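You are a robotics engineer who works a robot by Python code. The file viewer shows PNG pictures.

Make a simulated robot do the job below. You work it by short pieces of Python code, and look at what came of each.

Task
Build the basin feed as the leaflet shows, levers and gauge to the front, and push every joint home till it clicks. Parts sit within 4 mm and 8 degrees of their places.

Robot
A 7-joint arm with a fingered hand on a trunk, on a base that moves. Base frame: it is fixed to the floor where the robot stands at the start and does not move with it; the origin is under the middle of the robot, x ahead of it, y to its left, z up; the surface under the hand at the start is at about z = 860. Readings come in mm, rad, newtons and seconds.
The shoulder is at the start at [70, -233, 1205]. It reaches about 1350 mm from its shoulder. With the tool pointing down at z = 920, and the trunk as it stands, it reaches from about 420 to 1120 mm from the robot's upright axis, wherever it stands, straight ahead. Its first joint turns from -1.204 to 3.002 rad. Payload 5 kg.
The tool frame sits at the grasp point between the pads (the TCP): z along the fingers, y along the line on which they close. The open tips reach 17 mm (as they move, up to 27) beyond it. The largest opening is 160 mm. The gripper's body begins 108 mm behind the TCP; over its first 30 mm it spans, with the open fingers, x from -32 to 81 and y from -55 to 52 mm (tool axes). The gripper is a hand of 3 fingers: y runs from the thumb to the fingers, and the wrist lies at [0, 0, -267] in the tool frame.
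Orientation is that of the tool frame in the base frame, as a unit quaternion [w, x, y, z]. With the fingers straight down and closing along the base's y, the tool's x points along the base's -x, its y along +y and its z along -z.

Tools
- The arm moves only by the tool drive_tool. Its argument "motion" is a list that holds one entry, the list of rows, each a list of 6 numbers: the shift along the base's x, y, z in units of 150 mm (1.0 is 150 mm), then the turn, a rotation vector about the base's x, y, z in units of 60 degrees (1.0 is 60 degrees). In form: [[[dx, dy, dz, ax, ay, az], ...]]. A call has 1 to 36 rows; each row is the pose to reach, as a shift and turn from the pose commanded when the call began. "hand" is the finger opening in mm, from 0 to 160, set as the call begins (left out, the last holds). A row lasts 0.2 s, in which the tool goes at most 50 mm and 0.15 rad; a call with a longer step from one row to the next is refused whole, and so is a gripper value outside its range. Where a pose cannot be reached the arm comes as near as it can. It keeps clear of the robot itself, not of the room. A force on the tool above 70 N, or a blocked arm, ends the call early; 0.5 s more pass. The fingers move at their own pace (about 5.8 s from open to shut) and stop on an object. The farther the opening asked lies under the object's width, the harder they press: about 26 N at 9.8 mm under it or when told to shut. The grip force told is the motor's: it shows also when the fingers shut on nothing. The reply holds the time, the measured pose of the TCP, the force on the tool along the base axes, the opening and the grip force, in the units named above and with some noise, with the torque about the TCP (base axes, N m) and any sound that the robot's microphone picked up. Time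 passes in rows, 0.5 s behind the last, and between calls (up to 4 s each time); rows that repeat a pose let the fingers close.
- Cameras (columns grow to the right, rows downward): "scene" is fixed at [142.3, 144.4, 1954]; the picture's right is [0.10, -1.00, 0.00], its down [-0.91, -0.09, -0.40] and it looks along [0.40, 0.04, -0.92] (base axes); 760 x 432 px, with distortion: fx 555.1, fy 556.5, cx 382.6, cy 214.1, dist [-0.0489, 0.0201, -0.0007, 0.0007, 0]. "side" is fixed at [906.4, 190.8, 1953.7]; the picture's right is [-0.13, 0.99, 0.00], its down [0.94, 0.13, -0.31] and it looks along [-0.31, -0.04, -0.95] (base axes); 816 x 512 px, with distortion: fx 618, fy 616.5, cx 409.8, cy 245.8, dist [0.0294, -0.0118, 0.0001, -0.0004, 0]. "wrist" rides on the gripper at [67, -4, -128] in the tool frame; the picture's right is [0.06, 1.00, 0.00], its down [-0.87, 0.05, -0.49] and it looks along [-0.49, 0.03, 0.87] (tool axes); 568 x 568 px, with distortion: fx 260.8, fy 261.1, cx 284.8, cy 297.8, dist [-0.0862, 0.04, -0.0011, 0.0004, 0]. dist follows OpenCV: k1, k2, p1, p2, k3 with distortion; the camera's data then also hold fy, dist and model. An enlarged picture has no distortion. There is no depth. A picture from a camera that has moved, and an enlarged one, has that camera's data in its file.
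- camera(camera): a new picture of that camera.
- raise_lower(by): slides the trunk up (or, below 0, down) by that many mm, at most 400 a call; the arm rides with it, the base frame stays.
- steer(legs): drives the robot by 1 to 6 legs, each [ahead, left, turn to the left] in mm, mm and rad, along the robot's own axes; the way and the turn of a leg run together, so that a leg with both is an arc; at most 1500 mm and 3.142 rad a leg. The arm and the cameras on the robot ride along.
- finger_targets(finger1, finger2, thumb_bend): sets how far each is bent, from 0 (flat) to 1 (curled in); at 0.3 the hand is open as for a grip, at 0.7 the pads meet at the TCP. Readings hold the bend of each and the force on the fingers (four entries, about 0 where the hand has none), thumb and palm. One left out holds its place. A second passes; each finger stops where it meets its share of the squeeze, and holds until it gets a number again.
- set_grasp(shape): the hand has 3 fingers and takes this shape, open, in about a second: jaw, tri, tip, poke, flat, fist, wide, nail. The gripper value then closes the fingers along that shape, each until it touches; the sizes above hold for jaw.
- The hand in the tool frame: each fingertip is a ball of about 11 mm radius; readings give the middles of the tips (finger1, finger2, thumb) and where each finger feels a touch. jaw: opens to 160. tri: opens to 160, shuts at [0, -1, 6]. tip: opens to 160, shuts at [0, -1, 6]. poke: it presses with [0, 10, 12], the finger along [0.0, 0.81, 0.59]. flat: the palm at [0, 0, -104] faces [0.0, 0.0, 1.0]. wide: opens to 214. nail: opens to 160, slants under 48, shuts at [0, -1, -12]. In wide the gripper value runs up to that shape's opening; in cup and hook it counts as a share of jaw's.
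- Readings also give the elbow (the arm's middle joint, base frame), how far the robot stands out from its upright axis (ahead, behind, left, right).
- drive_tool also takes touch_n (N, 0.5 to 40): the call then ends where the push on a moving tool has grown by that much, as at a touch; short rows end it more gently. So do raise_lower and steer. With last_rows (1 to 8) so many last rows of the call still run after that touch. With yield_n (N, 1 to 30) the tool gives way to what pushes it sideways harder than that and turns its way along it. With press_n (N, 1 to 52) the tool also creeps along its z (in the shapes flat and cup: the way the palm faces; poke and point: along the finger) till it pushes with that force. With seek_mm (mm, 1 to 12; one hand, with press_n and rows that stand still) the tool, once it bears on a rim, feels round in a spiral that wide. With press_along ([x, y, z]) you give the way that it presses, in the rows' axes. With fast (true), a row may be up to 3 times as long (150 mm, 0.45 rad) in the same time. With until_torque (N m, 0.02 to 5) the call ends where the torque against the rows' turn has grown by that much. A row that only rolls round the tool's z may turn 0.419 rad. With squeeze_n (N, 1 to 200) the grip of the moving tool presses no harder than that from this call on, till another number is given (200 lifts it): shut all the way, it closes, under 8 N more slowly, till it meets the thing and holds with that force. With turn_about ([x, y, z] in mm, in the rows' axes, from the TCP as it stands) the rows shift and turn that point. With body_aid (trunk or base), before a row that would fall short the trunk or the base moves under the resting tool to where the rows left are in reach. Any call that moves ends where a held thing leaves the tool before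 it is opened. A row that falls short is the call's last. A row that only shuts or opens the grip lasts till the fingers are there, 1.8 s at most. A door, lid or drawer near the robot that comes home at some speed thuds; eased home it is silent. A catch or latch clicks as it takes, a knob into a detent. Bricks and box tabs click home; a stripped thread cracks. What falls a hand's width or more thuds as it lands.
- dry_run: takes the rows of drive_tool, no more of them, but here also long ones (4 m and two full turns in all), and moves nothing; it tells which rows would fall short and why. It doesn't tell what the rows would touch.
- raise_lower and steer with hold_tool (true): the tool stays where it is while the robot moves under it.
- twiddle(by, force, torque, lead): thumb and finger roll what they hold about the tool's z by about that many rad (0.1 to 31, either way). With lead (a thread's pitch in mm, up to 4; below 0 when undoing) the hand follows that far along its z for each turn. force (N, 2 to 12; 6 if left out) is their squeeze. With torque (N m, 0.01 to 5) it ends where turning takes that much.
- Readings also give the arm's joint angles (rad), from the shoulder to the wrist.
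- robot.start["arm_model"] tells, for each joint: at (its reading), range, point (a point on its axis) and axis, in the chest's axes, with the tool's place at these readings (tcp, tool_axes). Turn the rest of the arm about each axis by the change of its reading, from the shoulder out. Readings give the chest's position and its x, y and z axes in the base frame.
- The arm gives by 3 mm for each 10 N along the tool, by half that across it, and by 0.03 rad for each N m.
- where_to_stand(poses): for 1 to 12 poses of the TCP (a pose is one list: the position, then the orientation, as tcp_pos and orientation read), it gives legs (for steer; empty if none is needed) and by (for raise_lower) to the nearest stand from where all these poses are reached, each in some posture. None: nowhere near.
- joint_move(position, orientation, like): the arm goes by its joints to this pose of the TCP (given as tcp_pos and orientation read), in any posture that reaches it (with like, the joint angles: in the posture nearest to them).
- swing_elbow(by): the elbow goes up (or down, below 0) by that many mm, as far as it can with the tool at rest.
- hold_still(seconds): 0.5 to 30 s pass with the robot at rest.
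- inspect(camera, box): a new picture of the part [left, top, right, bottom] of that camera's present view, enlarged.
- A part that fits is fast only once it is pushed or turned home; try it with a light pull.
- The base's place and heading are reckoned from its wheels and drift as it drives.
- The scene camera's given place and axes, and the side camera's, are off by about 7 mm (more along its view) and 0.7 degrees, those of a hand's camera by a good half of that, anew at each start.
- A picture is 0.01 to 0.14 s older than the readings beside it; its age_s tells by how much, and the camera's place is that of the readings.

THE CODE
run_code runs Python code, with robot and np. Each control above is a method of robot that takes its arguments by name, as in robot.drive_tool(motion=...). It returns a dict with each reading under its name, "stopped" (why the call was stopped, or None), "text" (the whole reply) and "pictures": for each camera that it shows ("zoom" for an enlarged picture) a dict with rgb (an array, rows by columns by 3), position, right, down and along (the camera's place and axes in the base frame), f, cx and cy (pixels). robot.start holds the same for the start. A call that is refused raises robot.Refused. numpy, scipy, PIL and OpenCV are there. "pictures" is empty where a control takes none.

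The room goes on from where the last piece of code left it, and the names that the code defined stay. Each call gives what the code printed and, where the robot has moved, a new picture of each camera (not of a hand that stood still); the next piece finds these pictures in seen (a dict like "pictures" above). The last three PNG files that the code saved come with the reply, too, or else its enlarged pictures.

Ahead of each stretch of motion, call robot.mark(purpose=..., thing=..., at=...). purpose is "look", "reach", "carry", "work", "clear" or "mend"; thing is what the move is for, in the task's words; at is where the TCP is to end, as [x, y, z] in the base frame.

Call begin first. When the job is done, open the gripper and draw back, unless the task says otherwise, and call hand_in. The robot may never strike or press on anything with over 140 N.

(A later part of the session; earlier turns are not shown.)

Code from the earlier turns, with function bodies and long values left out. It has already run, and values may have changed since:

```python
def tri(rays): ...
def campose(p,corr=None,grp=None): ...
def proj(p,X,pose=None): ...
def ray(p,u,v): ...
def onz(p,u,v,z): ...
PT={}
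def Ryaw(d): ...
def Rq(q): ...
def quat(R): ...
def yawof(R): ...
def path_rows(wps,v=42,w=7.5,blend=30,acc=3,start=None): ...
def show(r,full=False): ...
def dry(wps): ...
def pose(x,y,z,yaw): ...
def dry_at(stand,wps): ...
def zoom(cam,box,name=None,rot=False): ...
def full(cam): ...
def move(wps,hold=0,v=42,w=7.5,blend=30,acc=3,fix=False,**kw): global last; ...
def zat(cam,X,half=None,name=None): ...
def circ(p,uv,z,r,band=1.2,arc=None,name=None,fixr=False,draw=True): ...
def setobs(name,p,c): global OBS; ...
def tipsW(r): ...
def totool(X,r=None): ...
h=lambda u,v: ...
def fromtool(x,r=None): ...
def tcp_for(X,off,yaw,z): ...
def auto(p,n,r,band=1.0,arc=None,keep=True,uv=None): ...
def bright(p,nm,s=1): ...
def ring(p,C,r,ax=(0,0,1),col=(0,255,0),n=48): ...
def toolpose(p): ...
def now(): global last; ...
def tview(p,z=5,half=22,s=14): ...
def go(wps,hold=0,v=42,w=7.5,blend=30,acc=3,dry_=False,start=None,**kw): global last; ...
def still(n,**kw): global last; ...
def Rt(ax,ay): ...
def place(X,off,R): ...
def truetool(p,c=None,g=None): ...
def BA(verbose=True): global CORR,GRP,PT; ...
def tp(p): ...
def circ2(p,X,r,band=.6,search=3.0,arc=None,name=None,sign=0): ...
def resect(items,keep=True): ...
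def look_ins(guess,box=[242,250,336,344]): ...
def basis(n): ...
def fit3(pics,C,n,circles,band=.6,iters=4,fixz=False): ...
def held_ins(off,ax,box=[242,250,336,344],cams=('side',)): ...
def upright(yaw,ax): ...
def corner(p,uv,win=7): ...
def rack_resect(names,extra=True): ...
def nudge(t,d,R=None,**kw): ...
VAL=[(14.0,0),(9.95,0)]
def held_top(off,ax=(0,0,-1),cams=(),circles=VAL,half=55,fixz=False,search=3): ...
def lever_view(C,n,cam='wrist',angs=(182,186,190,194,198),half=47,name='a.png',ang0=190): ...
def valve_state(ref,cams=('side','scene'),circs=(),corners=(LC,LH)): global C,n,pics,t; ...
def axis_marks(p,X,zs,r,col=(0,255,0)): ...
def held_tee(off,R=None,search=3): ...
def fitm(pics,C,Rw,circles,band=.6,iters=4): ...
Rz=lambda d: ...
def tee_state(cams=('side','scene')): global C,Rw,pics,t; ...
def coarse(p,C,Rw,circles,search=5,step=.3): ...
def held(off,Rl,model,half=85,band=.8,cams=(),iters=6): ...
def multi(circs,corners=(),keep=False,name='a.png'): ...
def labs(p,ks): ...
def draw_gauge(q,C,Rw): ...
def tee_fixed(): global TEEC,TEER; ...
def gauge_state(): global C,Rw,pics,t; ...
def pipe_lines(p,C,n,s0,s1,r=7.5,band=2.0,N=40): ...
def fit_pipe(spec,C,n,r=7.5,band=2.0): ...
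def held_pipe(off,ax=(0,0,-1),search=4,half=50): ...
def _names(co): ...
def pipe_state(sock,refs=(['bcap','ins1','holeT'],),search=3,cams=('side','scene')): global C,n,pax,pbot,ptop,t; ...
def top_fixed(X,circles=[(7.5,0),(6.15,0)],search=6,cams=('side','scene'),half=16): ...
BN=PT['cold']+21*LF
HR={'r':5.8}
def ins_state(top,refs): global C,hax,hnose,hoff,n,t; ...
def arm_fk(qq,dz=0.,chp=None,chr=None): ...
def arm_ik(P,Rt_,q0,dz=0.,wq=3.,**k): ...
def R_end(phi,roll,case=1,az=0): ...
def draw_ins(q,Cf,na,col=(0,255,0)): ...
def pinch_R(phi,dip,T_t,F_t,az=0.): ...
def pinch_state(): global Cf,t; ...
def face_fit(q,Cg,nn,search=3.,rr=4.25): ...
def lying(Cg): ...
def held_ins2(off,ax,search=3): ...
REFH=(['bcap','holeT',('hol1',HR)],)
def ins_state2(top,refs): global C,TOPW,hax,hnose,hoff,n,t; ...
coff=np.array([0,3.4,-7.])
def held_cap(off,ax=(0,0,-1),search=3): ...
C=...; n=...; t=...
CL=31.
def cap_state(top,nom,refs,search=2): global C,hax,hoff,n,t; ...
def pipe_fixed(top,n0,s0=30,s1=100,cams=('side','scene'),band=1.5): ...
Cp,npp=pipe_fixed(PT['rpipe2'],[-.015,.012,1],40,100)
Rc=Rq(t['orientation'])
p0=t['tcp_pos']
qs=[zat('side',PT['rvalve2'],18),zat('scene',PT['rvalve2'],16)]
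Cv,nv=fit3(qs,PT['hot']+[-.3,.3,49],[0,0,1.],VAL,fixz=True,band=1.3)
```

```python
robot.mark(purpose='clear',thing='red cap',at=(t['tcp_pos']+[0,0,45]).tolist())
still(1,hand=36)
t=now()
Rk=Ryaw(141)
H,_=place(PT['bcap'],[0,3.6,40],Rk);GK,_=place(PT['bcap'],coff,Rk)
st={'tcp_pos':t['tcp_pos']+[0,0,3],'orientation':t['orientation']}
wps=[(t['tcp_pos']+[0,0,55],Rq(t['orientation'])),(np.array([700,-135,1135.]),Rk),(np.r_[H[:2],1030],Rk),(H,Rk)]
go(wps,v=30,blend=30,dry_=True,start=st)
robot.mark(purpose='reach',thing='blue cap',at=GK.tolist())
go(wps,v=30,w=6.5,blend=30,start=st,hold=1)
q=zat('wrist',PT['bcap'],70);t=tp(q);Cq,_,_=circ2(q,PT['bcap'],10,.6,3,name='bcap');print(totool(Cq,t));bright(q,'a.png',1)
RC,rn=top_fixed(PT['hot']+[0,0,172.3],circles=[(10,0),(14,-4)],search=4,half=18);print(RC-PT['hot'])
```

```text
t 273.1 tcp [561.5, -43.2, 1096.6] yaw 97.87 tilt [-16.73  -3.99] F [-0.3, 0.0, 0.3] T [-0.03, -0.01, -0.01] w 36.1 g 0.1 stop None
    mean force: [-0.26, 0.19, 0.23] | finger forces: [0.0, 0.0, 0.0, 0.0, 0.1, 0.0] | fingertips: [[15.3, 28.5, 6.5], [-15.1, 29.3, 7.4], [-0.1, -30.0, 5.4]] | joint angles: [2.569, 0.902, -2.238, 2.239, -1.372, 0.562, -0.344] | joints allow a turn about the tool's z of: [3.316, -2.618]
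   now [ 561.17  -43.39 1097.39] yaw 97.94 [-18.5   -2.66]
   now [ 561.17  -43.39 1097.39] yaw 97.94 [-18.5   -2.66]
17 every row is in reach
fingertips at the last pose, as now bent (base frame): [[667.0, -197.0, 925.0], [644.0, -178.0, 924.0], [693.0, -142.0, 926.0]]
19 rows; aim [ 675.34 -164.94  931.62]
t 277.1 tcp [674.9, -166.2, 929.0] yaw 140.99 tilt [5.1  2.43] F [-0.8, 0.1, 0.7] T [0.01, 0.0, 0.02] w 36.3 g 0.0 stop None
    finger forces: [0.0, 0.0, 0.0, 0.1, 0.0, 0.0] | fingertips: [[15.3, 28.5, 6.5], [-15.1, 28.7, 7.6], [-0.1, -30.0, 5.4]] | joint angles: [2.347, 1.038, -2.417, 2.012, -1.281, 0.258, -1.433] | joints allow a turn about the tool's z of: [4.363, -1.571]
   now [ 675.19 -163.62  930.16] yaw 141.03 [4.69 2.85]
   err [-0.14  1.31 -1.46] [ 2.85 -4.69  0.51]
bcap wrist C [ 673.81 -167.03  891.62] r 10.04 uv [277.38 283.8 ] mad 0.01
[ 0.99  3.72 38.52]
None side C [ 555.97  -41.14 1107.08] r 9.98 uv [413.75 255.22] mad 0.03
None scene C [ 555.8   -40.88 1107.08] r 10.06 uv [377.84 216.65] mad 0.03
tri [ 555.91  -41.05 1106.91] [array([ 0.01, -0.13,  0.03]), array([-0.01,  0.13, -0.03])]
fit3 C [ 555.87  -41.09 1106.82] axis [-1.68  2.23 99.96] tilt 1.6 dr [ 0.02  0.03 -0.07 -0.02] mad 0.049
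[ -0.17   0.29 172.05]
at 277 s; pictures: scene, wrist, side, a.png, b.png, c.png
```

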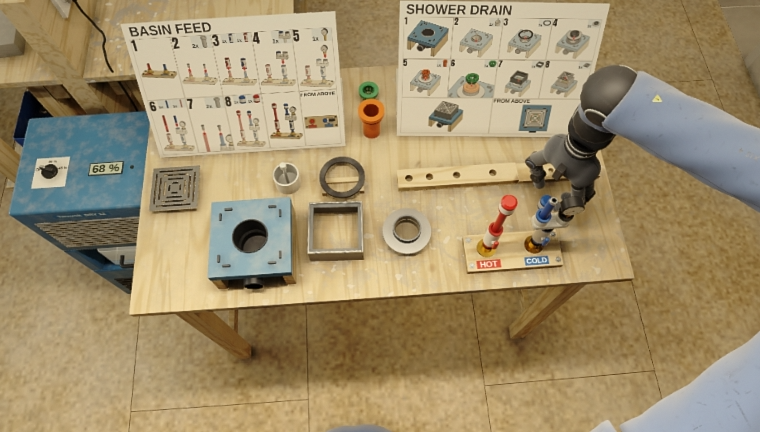

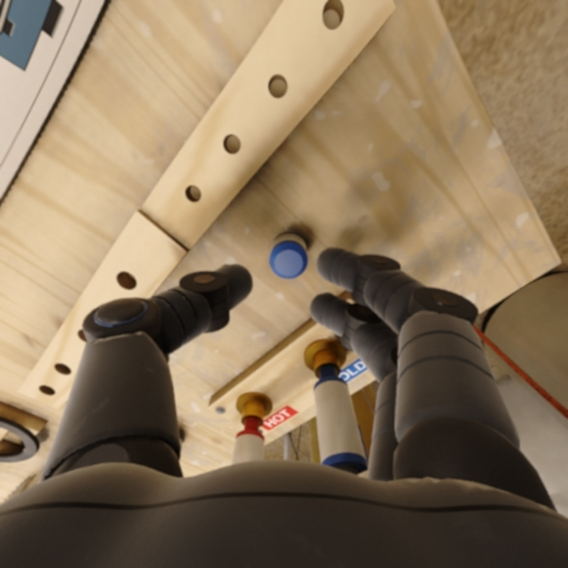

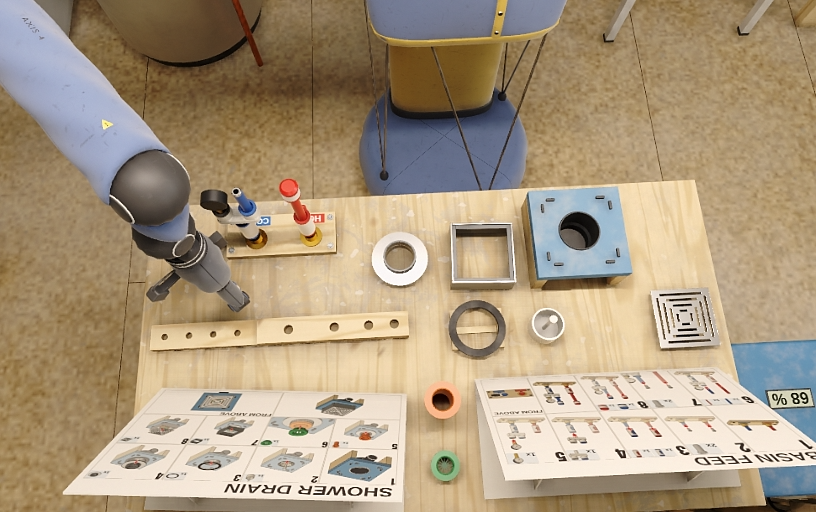

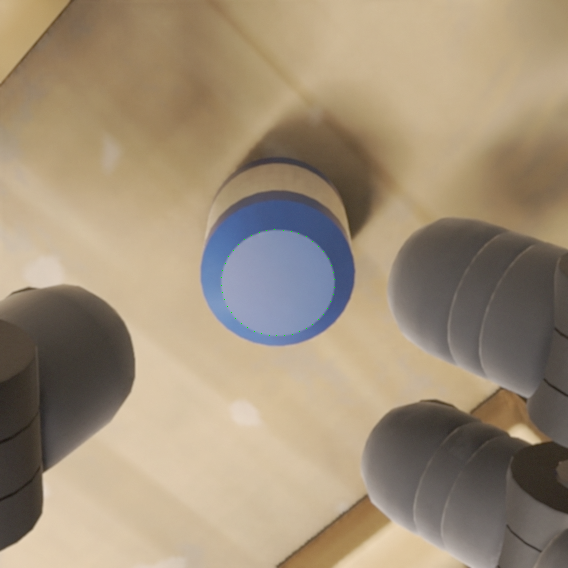

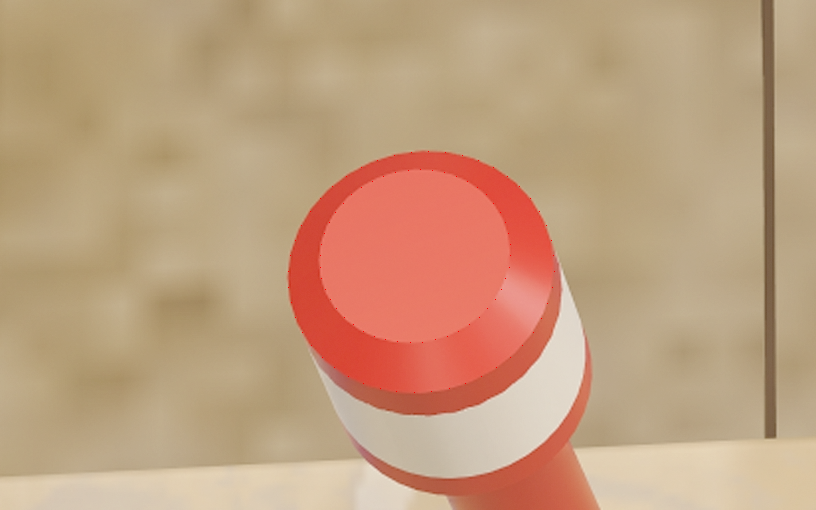

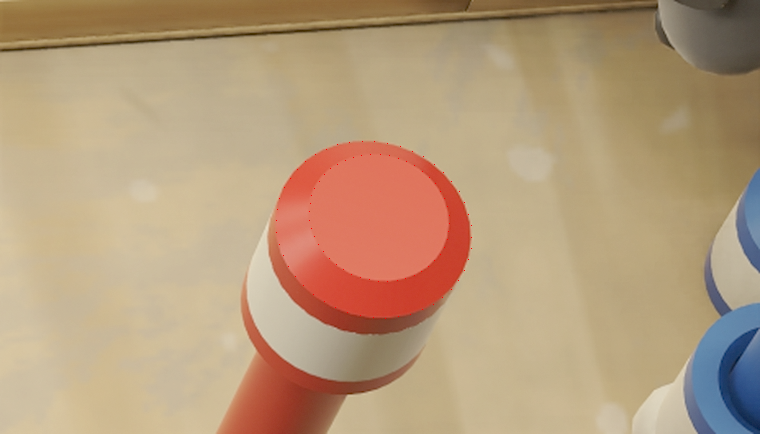

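```python
GK,_=place(Cq*.7+PT['bcap']*.3,[0,3.6,-6.5],Rk)
go([(GK+[0,0,25],Rk),(GK,Rk)],v=9,acc=2,blend=8,start=t,hand=32,hold=1)
q=zat('wrist',PT['bcap'],70);t=tp(q);Cq,_,_=circ2(q,PT['bcap'],10,.6,3,name='bcap');e=totool(Cq,t);print(e)
q,C,n,t=held_cap(e,search=1)
if np.abs(e-coff).max()<2:
    still(3,hand=0)
    q,C,n,t=held_cap([0,3.8,e[2]-1])
ring(q,C-31*n,14,n);ring(q,C-4*n,14,n,col=(255,255,0));bright(q,'a.png',2)
BI,bn=top_fixed(PT['bpipe2']+[0,-1,5],circles=[(4.25,0),(6.25,0)],search=2.5,half=14);print(BI-BN)
```

```text
8 rows; aim [ 675.85 -164.44  885.12]
t 279.1 tcp [674.1, -166.1, 885.9] yaw 141.10 tilt [2.55 1.22] F [-0.1, 1.0, 0.2] T [0.0, -0.02, -0.02] w 30.6 g 0.0 stop None
    finger forces: [0.1, 0.0, 0.0, 0.1, 0.1, 0.1] | fingertips: [[14.7, 27.5, 7.2], [-15.3, 26.3, 6.4], [-1.4, -27.3, 4.3]] | joint angles: [2.236, 1.063, -2.363, 2.007, -1.269, 0.19, -1.435] | joints allow a turn about the tool's z of: [4.363, -1.571]
   now [ 674.97 -164.59  886.63] yaw 141.01 [0.48 1.43]
   err [-0.88 -0.15  1.51] [ 1.43 -0.48  0.18]
bcap wrist C [ 673.24 -166.75  891.62] r 10.08 uv [276.75 287.78] mad 0.02
[ 0.01  2.76 -4.99]
None wrist C [ 673.21 -166.75  891.62] r 10.07 uv [285.05 321.95] mad 0.01
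fit3 C [ 673.66 -167.07  892.61] axis [ -0.14   0.61 100.  ] tilt 0.4 dr [-0.] mad 0.007
   in tool [ 0.54  2.74 -5.99] [  -0.55   -0.53 -100.  ]
None side C [ 569.99 -119.47 1096.96] r 4.34 uv [407.75 260.73] mad 0.01
None scene C [ 569.82 -119.27 1096.96] r 4.33 uv [371.57 221.86] mad 0.02
tri [ 569.93 -119.43 1096.78] [array([ 0.01, -0.1 ,  0.03]), array([-0.01,  0.1 , -0.03])]
fit3 C [ 569.92 -119.47 1096.76] axis [-1.34  0.53 99.99] tilt 0.8 dr [ 0.1   0.08  0.04 -0.05] mad 0.047
[  0.08  -0.17 162.  ]
at 279 s; pictures: scene, wrist, side, a.png, b.png, c.png
```

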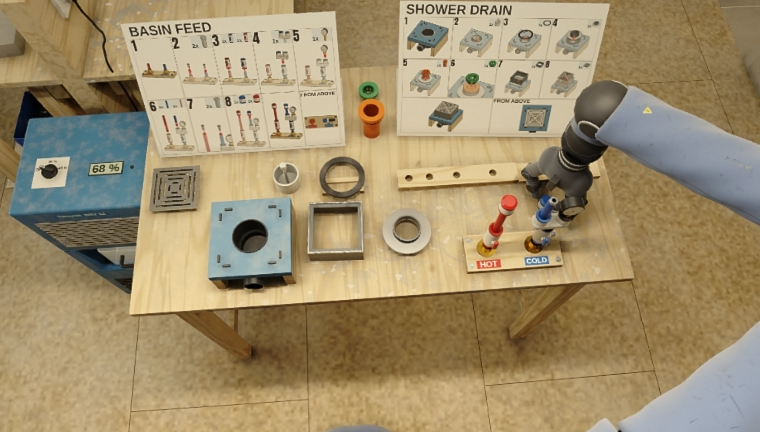

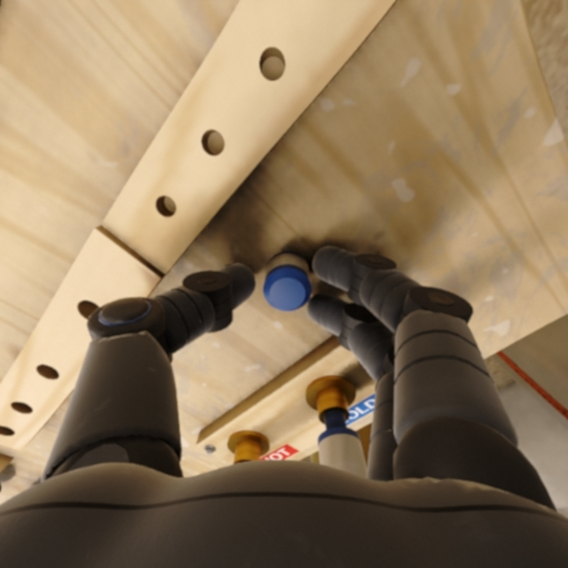

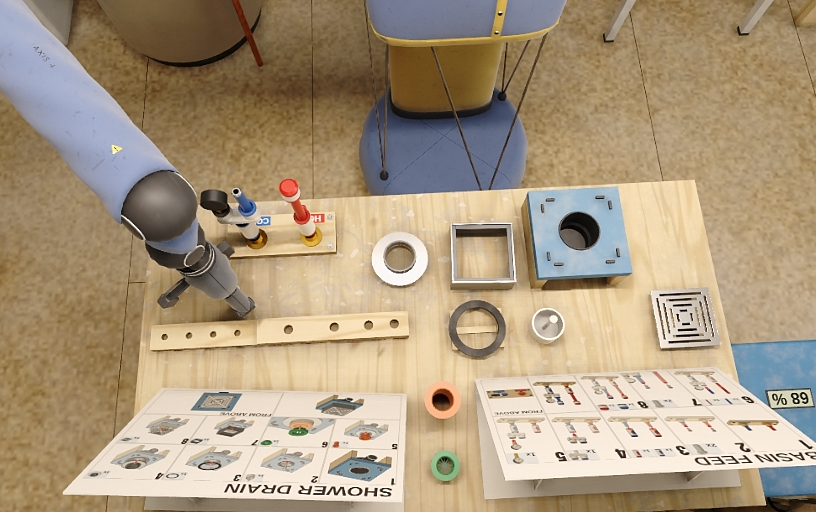

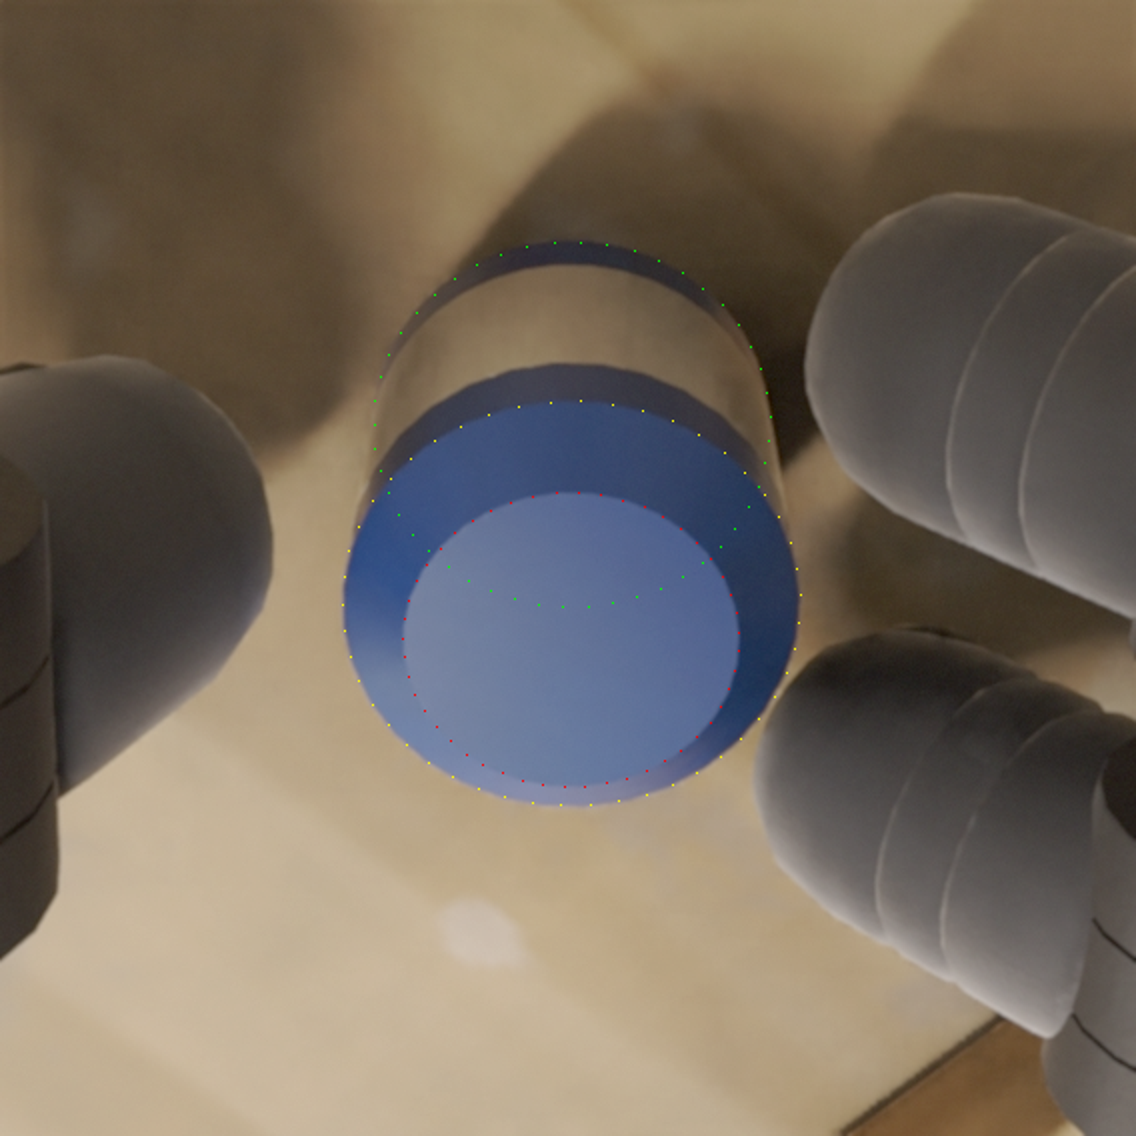

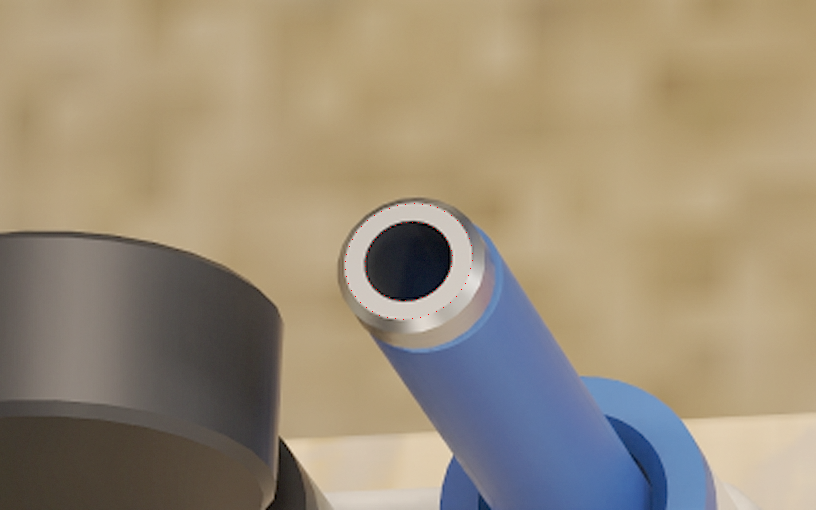

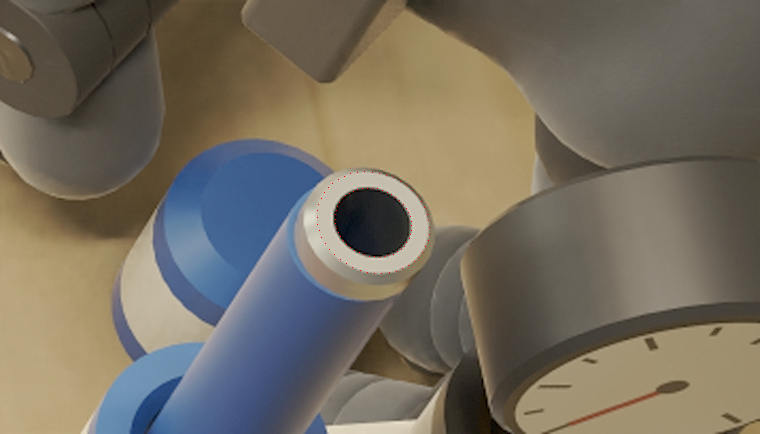

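```python
PT['insB']=BI.copy()
still(3,hand=0)
q,C,n,t=held_cap([0,3.8,-7])
ring(q,C-31*n,14,n);ring(q,C-4*n,14,n,col=(255,255,0));bright(q,'a.png',1)
Rc=Rq(t['orientation']);hoff=totool(C,t);hax=n@Rc
hax2=hax*[.5,.6,1];hax2/=np.linalg.norm(hax2)
hmouth=hoff-12*hax-(CL-12)*hax2
Ru=upright(98,hax2);assert abs(yawof(Ru)-98)<1
H,_=place(PT['insB']+[0,0,7],hmouth,Ru)
p0=t['tcp_pos']
wps=[(p0+[3,0,170],Rc),(np.array([672,-152,1146.]),Ryaw(128)),(H+[0,0,16],Ru),(H,Ru)]
go(wps,v=25,w=6,blend=30,dry_=True,start=t);print(H)
```

```text
t 280.5 tcp [674.0, -166.1, 885.9] yaw 141.10 tilt [2.55 1.22] F [0.2, -0.2, 0.9] T [-0.01, 0.03, -0.01] w 17.4 g 26.3 stop None
    mean force: [-0.18, 0.01, 0.19] | finger forces: [13.6, 10.9, 0.0, 0.1, 23.9, 0.1] | fingertips: [[14.5, 19.0, 6.3], [-14.4, 17.6, 6.5], [-0.3, -17.8, 4.0]] | touch: [[10.9, 12.9, 4.6], [-9.1, 13.2, 3.2], [-0.9, -10.0, 3.6]] | joint angles: [2.236, 1.063, -2.363, 2.007, -1.269, 0.19, -1.435] | joints allow a turn about the tool's z of: [4.363, -1.571]
   now [ 674.96 -164.68  886.54] yaw 141.01 [0.39 1.51]
None wrist C [ 672.45 -168.38  893.53] r 10.12 uv [289.91 318.47] mad 0.06
fit3 C [ 672.97 -168.73  894.69] axis [-0.33 -3.8  99.93] tilt 2.2 dr [-0.] mad 0.016
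   in tool [ 1.    4.39 -8.16] [  2.07   3.02 -99.93]
19 every row is in reach
fingertips at the last pose, as now bent (base frame): [[557.0, -137.0, 1120.0], [553.0, -107.0, 1120.0], [591.0, -117.0, 1121.0]]
[ 573.87 -118.12 1126.51]
at 281 s; pictures: scene, wrist, side, a.png
```

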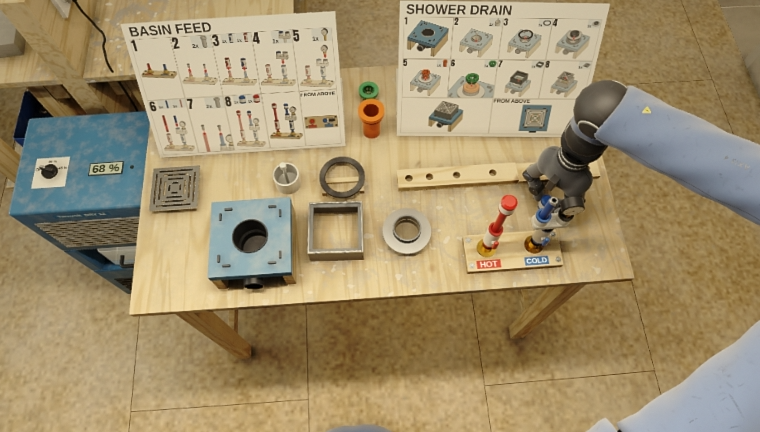

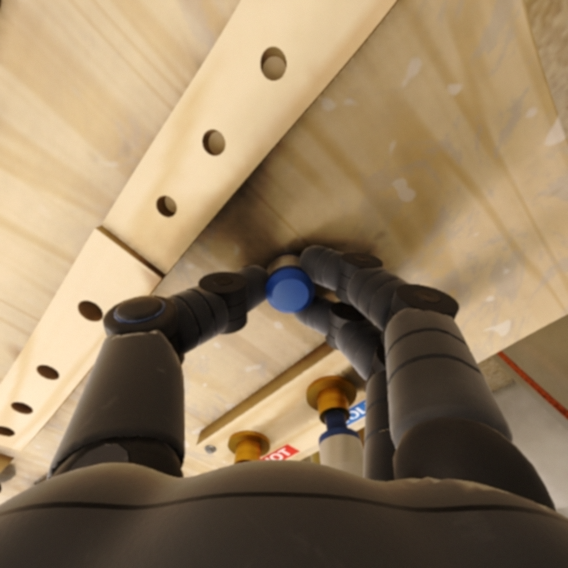

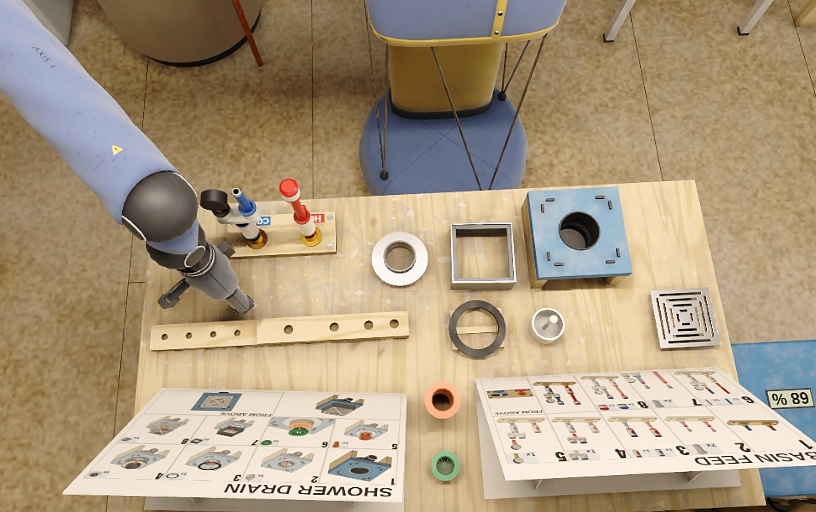

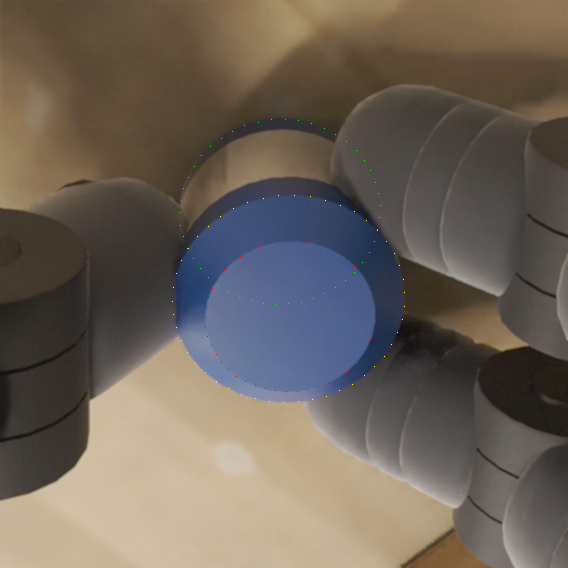

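```python
robot.mark(purpose='carry',thing='blue cap',at=(H-[0,0,25]).tolist())
go(wps,v=22,w=6,blend=30,acc=4,start=t,hold=1)
REFK=(['holeT',('hol1',HR),('hol3',HR)],)
cap_state(PT['insB'],BN,REFK)
```

```text
22 rows; aim [ 573.87 -118.12 1126.51]
t 285.1 tcp [573.7, -117.8, 1125.2] yaw 98.11 tilt [-21.58 -15.71] F [0.3, 0.0, 0.1] T [0.0, -0.03, -0.02] w 17.5 g 25.7 stop None
    finger forces: [14.6, 10.6, 0.0, 0.0, 24.1, 0.0] | fingertips: [[14.5, 19.0, 6.3], [-14.4, 17.6, 6.5], [-0.3, -17.8, 4.0]] | touch: [[11.1, 13.1, 4.8], [-9.1, 13.2, 4.1], [-0.9, -9.3, 2.9]] | joint angles: [2.721, 0.953, -2.393, 2.169, -1.449, 0.593, -0.553] | joints allow a turn about the tool's z of: [3.491, -2.443]
   now [ 573.8  -118.9  1125.19] yaw 98.10 [-20.66 -15.69]
   err [-0.07 -0.78 -1.33] [-2.86  4.17  1.79]
holeT wrist C [732.56 -51.58 881.1 ] r 8.13 uv [287.74 286.85] mad 0.03
hol1 wrist C [ 747.99 -140.2   875.9 ] r 5.62 uv [285.86 285.36] mad 0.02
hol3 wrist C [ 762.57 -222.66  875.9 ] r 5.65 uv [279.02 278.14] mad 0.03
resect [ 0.18  0.48 -0.42 -0.16  0.17 -0.63] res [ 0.29  0.28 -0.17  0.32 -0.02 -0.39] 
   true [ 573.56 -118.7  1125.8 ] yaw 98.14 [-20.54 -15.5 ]
None wrist C [ 569.61 -120.08 1134.07] r 10.03 uv [284.18 324.12] mad 0.02
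fit3 C [ 569.65 -120.26 1134.41] axis [ -0.49  -0.66 100.  ] tilt 0.5 dr [-0.] mad 0.018
   in tool [ 1.09  4.28 -8.5 ] [  1.82   2.83 -99.94]
mouth-top [-0.11 -0.59  6.65] cap-nominal [ -0.18  -0.96 199.65]
at 285 s; pictures: scene, wrist, side, a.png, b.png, c.png
```

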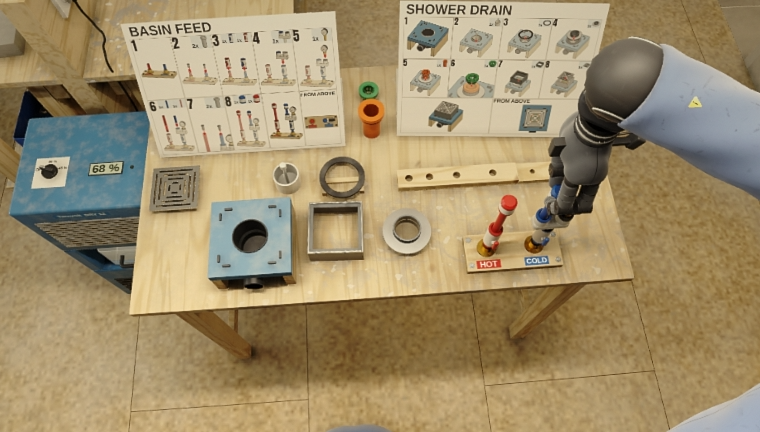

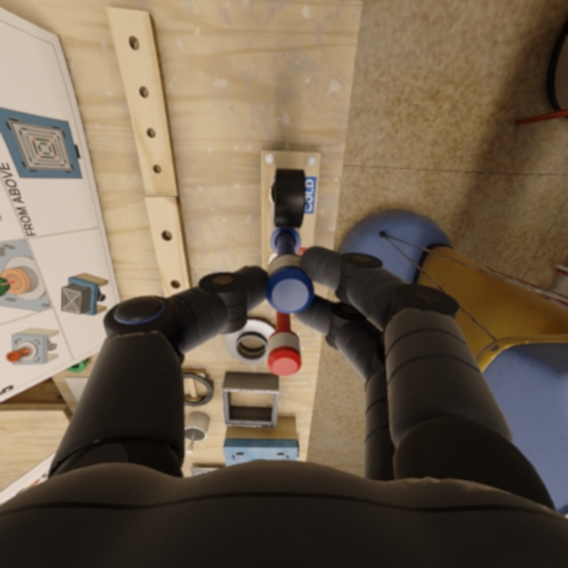

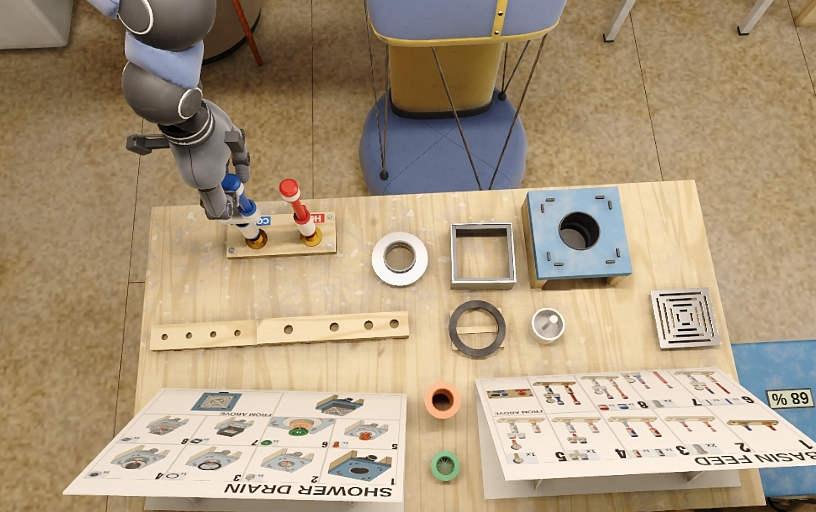

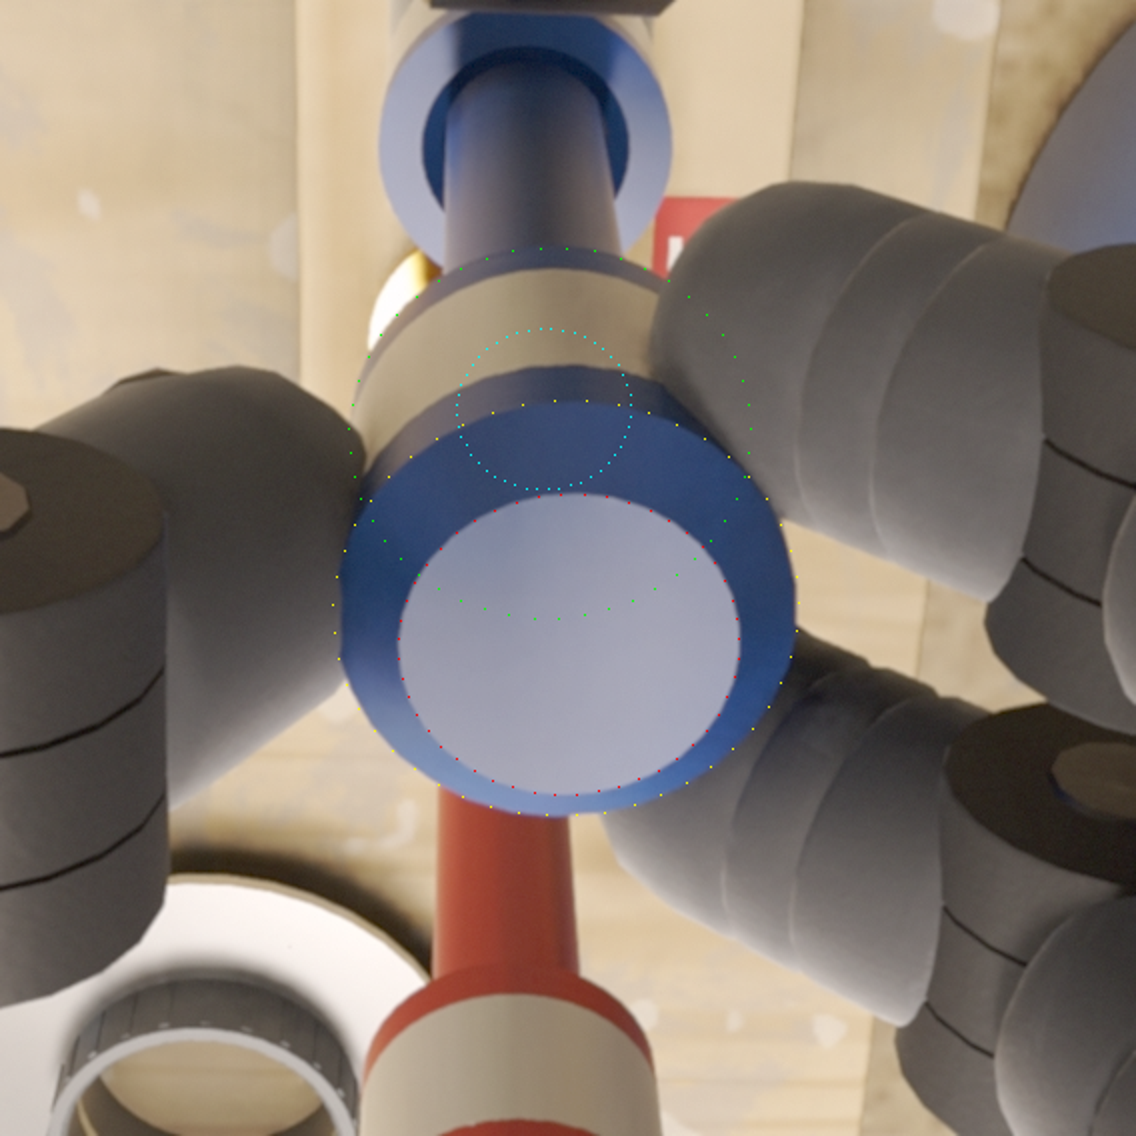

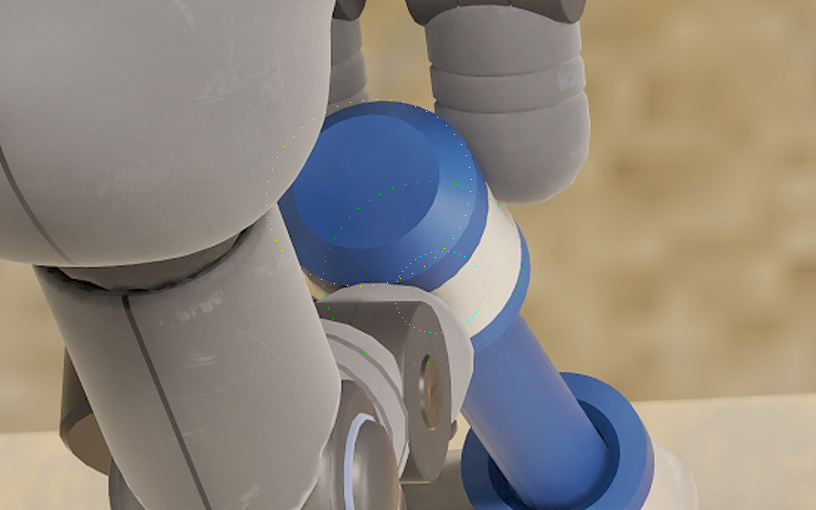

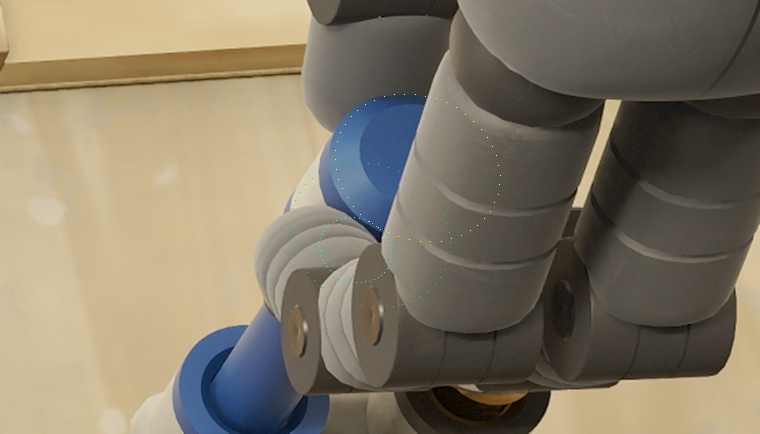

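```python
Rc=Rq(t['orientation']);p0=t['tcp_pos']
r=go([(p0+[-.1,.45,-4],Rc),(p0+[-.1,.45,-18],Rc)],v=3.2,acc=1,blend=2,start=t,touch_n=8)
cap_state(PT['insB'],BN,REFK)
e=C-CL*n-PT['insB']
if e[2]<-8 and not r['stopped']:
    robot.mark(purpose='work',thing='blue cap',at=(t['tcp_pos']+[0,0,-21-e[2]]).tolist())
    r=nudge(t,[-.6*e[0]-.5,-.6*e[1],-34-e[2]],v=2.5,touch_n=30)
    cap_state(PT['insB'],BN,REFK,search=3)
```

```text
7 rows; aim [ 573.46 -118.25 1107.8 ]
t 286.8 tcp [573.7, -117.2, 1109.6] yaw 98.11 tilt [-21.58 -15.71] F [-0.1, -0.2, 2.8] T [-0.02, 0.0, 0.0] w 17.5 g 26.1 stop None
    finger forces: [15.4, 11.0, 0.1, 0.1, 24.4, 0.1] | fingertips: [[14.5, 19.0, 6.3], [-14.9, 16.8, 4.6], [-0.3, -17.8, 4.0]] | touch: [[11.4, 13.3, 5.2], [-8.7, 13.0, 3.7], [-1.6, -9.6, 3.3]] | joint angles: [2.695, 0.963, -2.393, 2.183, -1.433, 0.565, -0.538] | joints allow a turn about the tool's z of: [3.491, -2.443]
   now [ 573.41 -116.67 1109.21] yaw 98.17 [-20.67 -13.75]
   err [-0.04  1.59  1.41] [1.77 0.14 0.61]
holeT wrist C [732.74 -49.83 881.1 ] r 8.16 uv [289.47 293.37] mad 0.03
hol1 wrist C [ 748.15 -138.82  875.9 ] r 5.65 uv [287.47 291.28] mad 0.02
hol3 wrist C [ 762.72 -221.57  875.9 ] r 5.67 uv [283.92 281.08] mad 0.02
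resect [ 0.06 -0.49 -0.03  1.28  0.36 -0.12] res [ 0.36 -0.29 -0.19  0.13 -0.09 -0.  ] 
   true [ 573.42 -117.29 1108.91] yaw 98.19 [-20.66 -15.05]
None wrist C [ 569.52 -118.79 1117.52] r 10.02 uv [284.08 324.64] mad 0.02
fit3 C [ 569.55 -118.89 1117.72] axis [ -0.15  -0.46 100.  ] tilt 0.3 dr [-0.] mad 0.011
   in tool [ 1.13  4.26 -8.7 ] [  1.63   2.48 -99.96]
mouth-top [ -0.32   0.73 -10.04] cap-nominal [ -0.29   0.41 182.96]
11 rows; aim [ 573.11 -117.73 1084.95]
t 289.3 tcp [573.9, -116.8, 1096.1] yaw 98.03 tilt [-21.57 -15.69] F [-0.6, 2.8, 29.6] T [-0.04, 0.14, -0.06] w 18.8 g 25.9 stop None
    finger forces: [17.4, 17.9, 0.0, 0.0, 29.6, 0.1] | fingertips: [[15.3, 17.3, 4.8], [-14.9, 16.8, 4.6], [-0.3, -17.8, 4.0]] | touch: [[11.0, 11.9, 5.8], [-8.9, 12.1, 5.1], [-1.0, -10.1, 3.6]] | joint angles: [2.677, 0.97, -2.405, 2.19, -1.412, 0.543, -0.527] | joints allow a turn about the tool's z of: [3.491, -2.443] | heard: snap
   now [ 573.6  -115.64 1094.37] yaw 97.93 [-22.19 -14.74]
   err [0.49 2.09 9.41] [ 0.21  1.46 -4.66]
holeT wrist C [732.04 -51.1  881.1 ] r 8.13 uv [289.83 290.3 ] mad 0.03
hol1 wrist C [ 747.3  -139.79  875.9 ] r 5.63 uv [286.74 284.93] mad 0.02
hol3 wrist C [ 761.7  -222.34  875.9 ] r 5.66 uv [284.67 280.61] mad 0.02
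resect [-0.16  0.15 -0.48  0.79 -0.05 -1.74] res [ 0.55  0.03 -0.14  0.18 -0.3  -0.15] 
   true [ 573.62 -116.12 1094.74] yaw 98.00 [-21.26 -14.78]
None wrist C [ 569.72 -115.7  1103.55] r 10.22 uv [285.61 339.39] mad 0.01
fit3 C [ 570.13 -117.15 1106.25] axis [  0.22  -0.12 100.  ] tilt 0.1 dr [-0.] mad 0.004
   in tool [  0.67   3.87 -11.42] [  1.32   2.11 -99.97]
mouth-top [  0.14   2.36 -21.52] cap-nominal [  0.29   2.14 171.48]
at 290 s; pictures: scene, wrist, side, a.png, b.png, c.png
```

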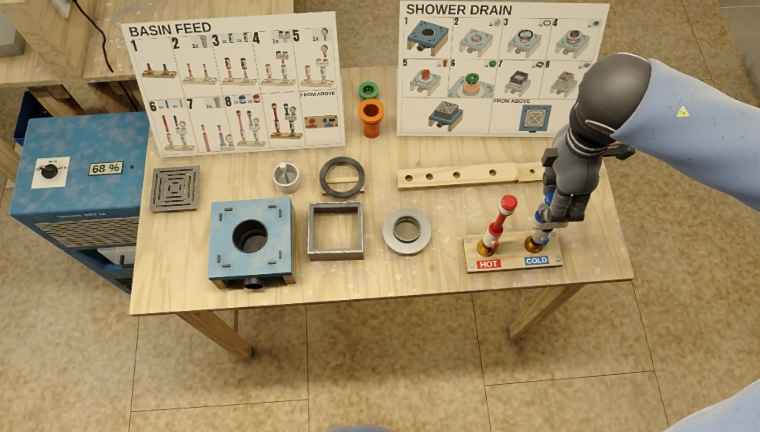

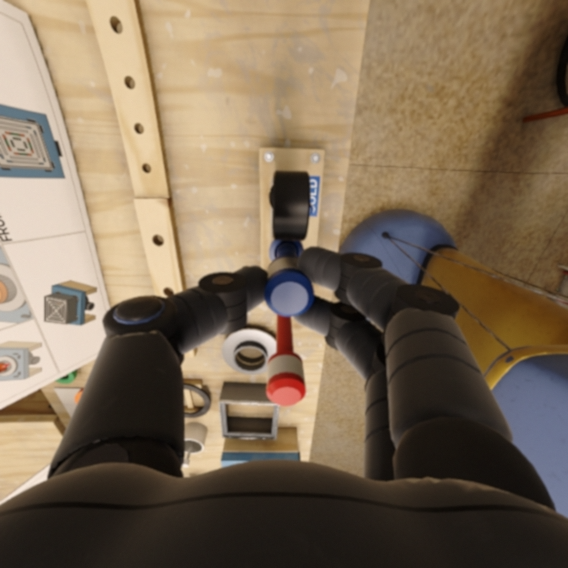

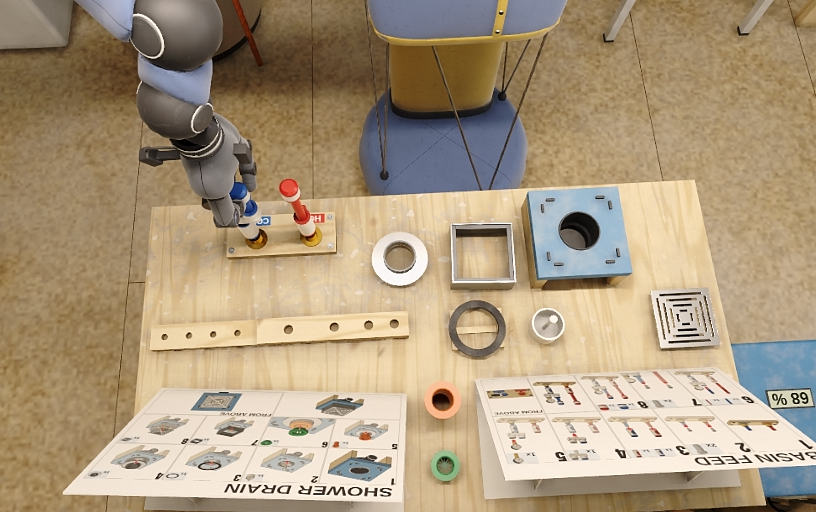

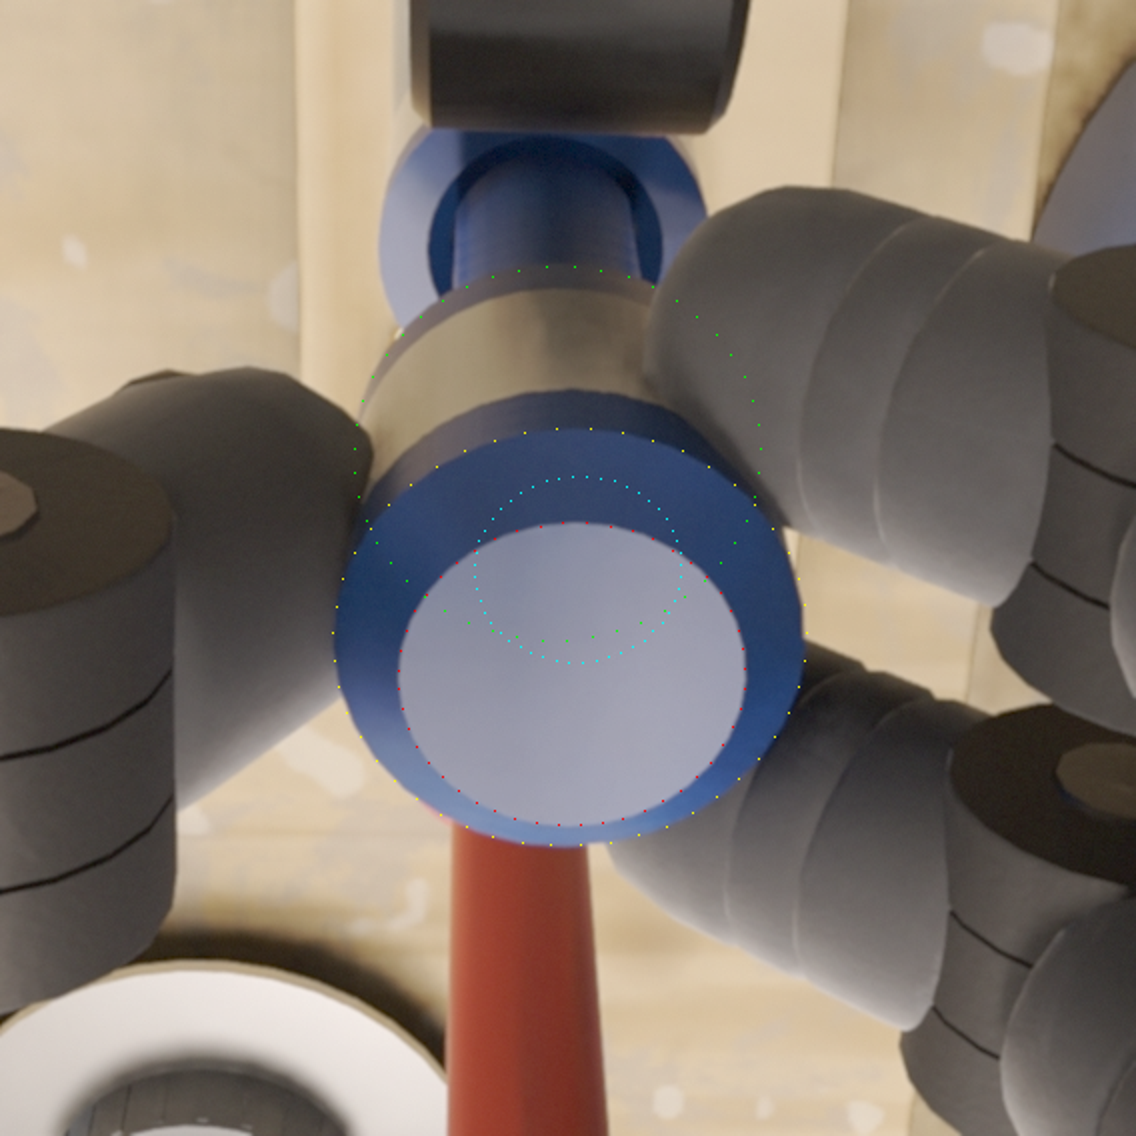

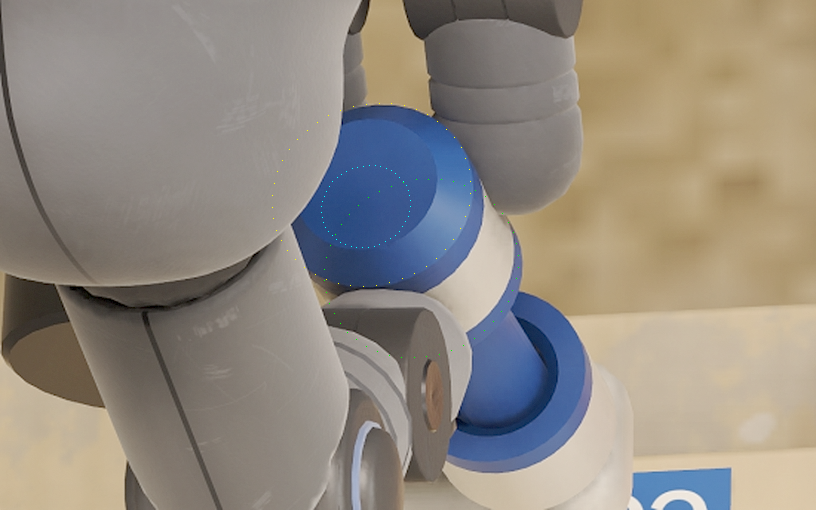

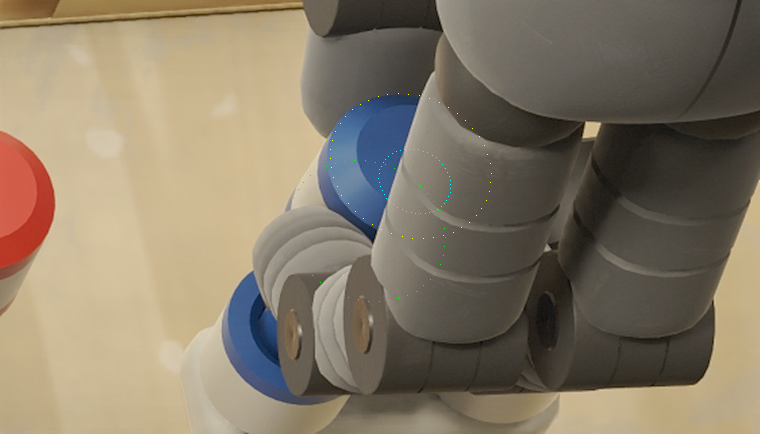

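```python
nudge(t,[.3,0,15.5],v=3,hold=1)
cap_state(PT['insB'],BN,REFK,search=3)
```

```text
7 rows; aim [ 573.92 -116.12 1110.24]
t 291.4 tcp [573.8, -119.3, 1098.1] yaw 98.11 tilt [-24.4  -15.91] F [0.1, -1.0, -4.3] T [-0.02, 0.05, -0.02] w 17.1 g 25.9 stop None
    finger forces: [15.2, 13.2, 0.1, 0.0, 22.8, 0.1] | fingertips: [[14.9, 18.7, 5.8], [-14.9, 16.8, 4.6], [-0.1, -19.3, 4.0]] | touch: [[11.0, 11.4, 4.9], [-8.8, 11.0, 4.1], [-1.3, -10.2, 2.7]] | joint angles: [2.684, 0.972, -2.398, 2.192, -1.424, 0.55, -0.531] | joints allow a turn about the tool's z of: [3.491, -2.443]
   now [ 575.44 -119.23 1098.15] yaw 98.19 [-21.93 -15.01]
   err [  1.51  -3.11 -12.08] [-0.16  0.72  3.22]
holeT wrist C [734.9  -50.42 881.1 ] r 8.16 uv [281.02 286.39] mad 0.04
hol1 wrist C [ 750.39 -139.37  875.9 ] r 5.65 uv [274.7  286.97] mad 0.02
hol3 wrist C [ 765.08 -222.13  875.9 ] r 5.68 uv [270.01 274.69] mad 0.02
resect [ 1.46 -0.04  0.2  -0.03  1.87  0.62] res [ 0.25 -0.03 -0.23  0.22  0.19 -0.17] 
   true [ 573.71 -119.52 1097.99] yaw 98.21 [-23.82 -15.38]
None wrist C [ 570.54 -121.77 1109.51] r 9.87 uv [285.3  315.64] mad 0.02
fit3 C [ 570.27 -120.85 1107.78] axis [-0.81 -0.84 99.99] tilt 0.7 dr [-0.] mad 0.002
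   in tool [ 0.94  3.85 -9.68] [  1.9    3.5  -99.92]
mouth-top [  0.6   -1.12 -19.98] cap-nominal [  0.44  -1.55 173.02]
at 291 s; pictures: scene, wrist, side, a.png, b.png, c.png
```

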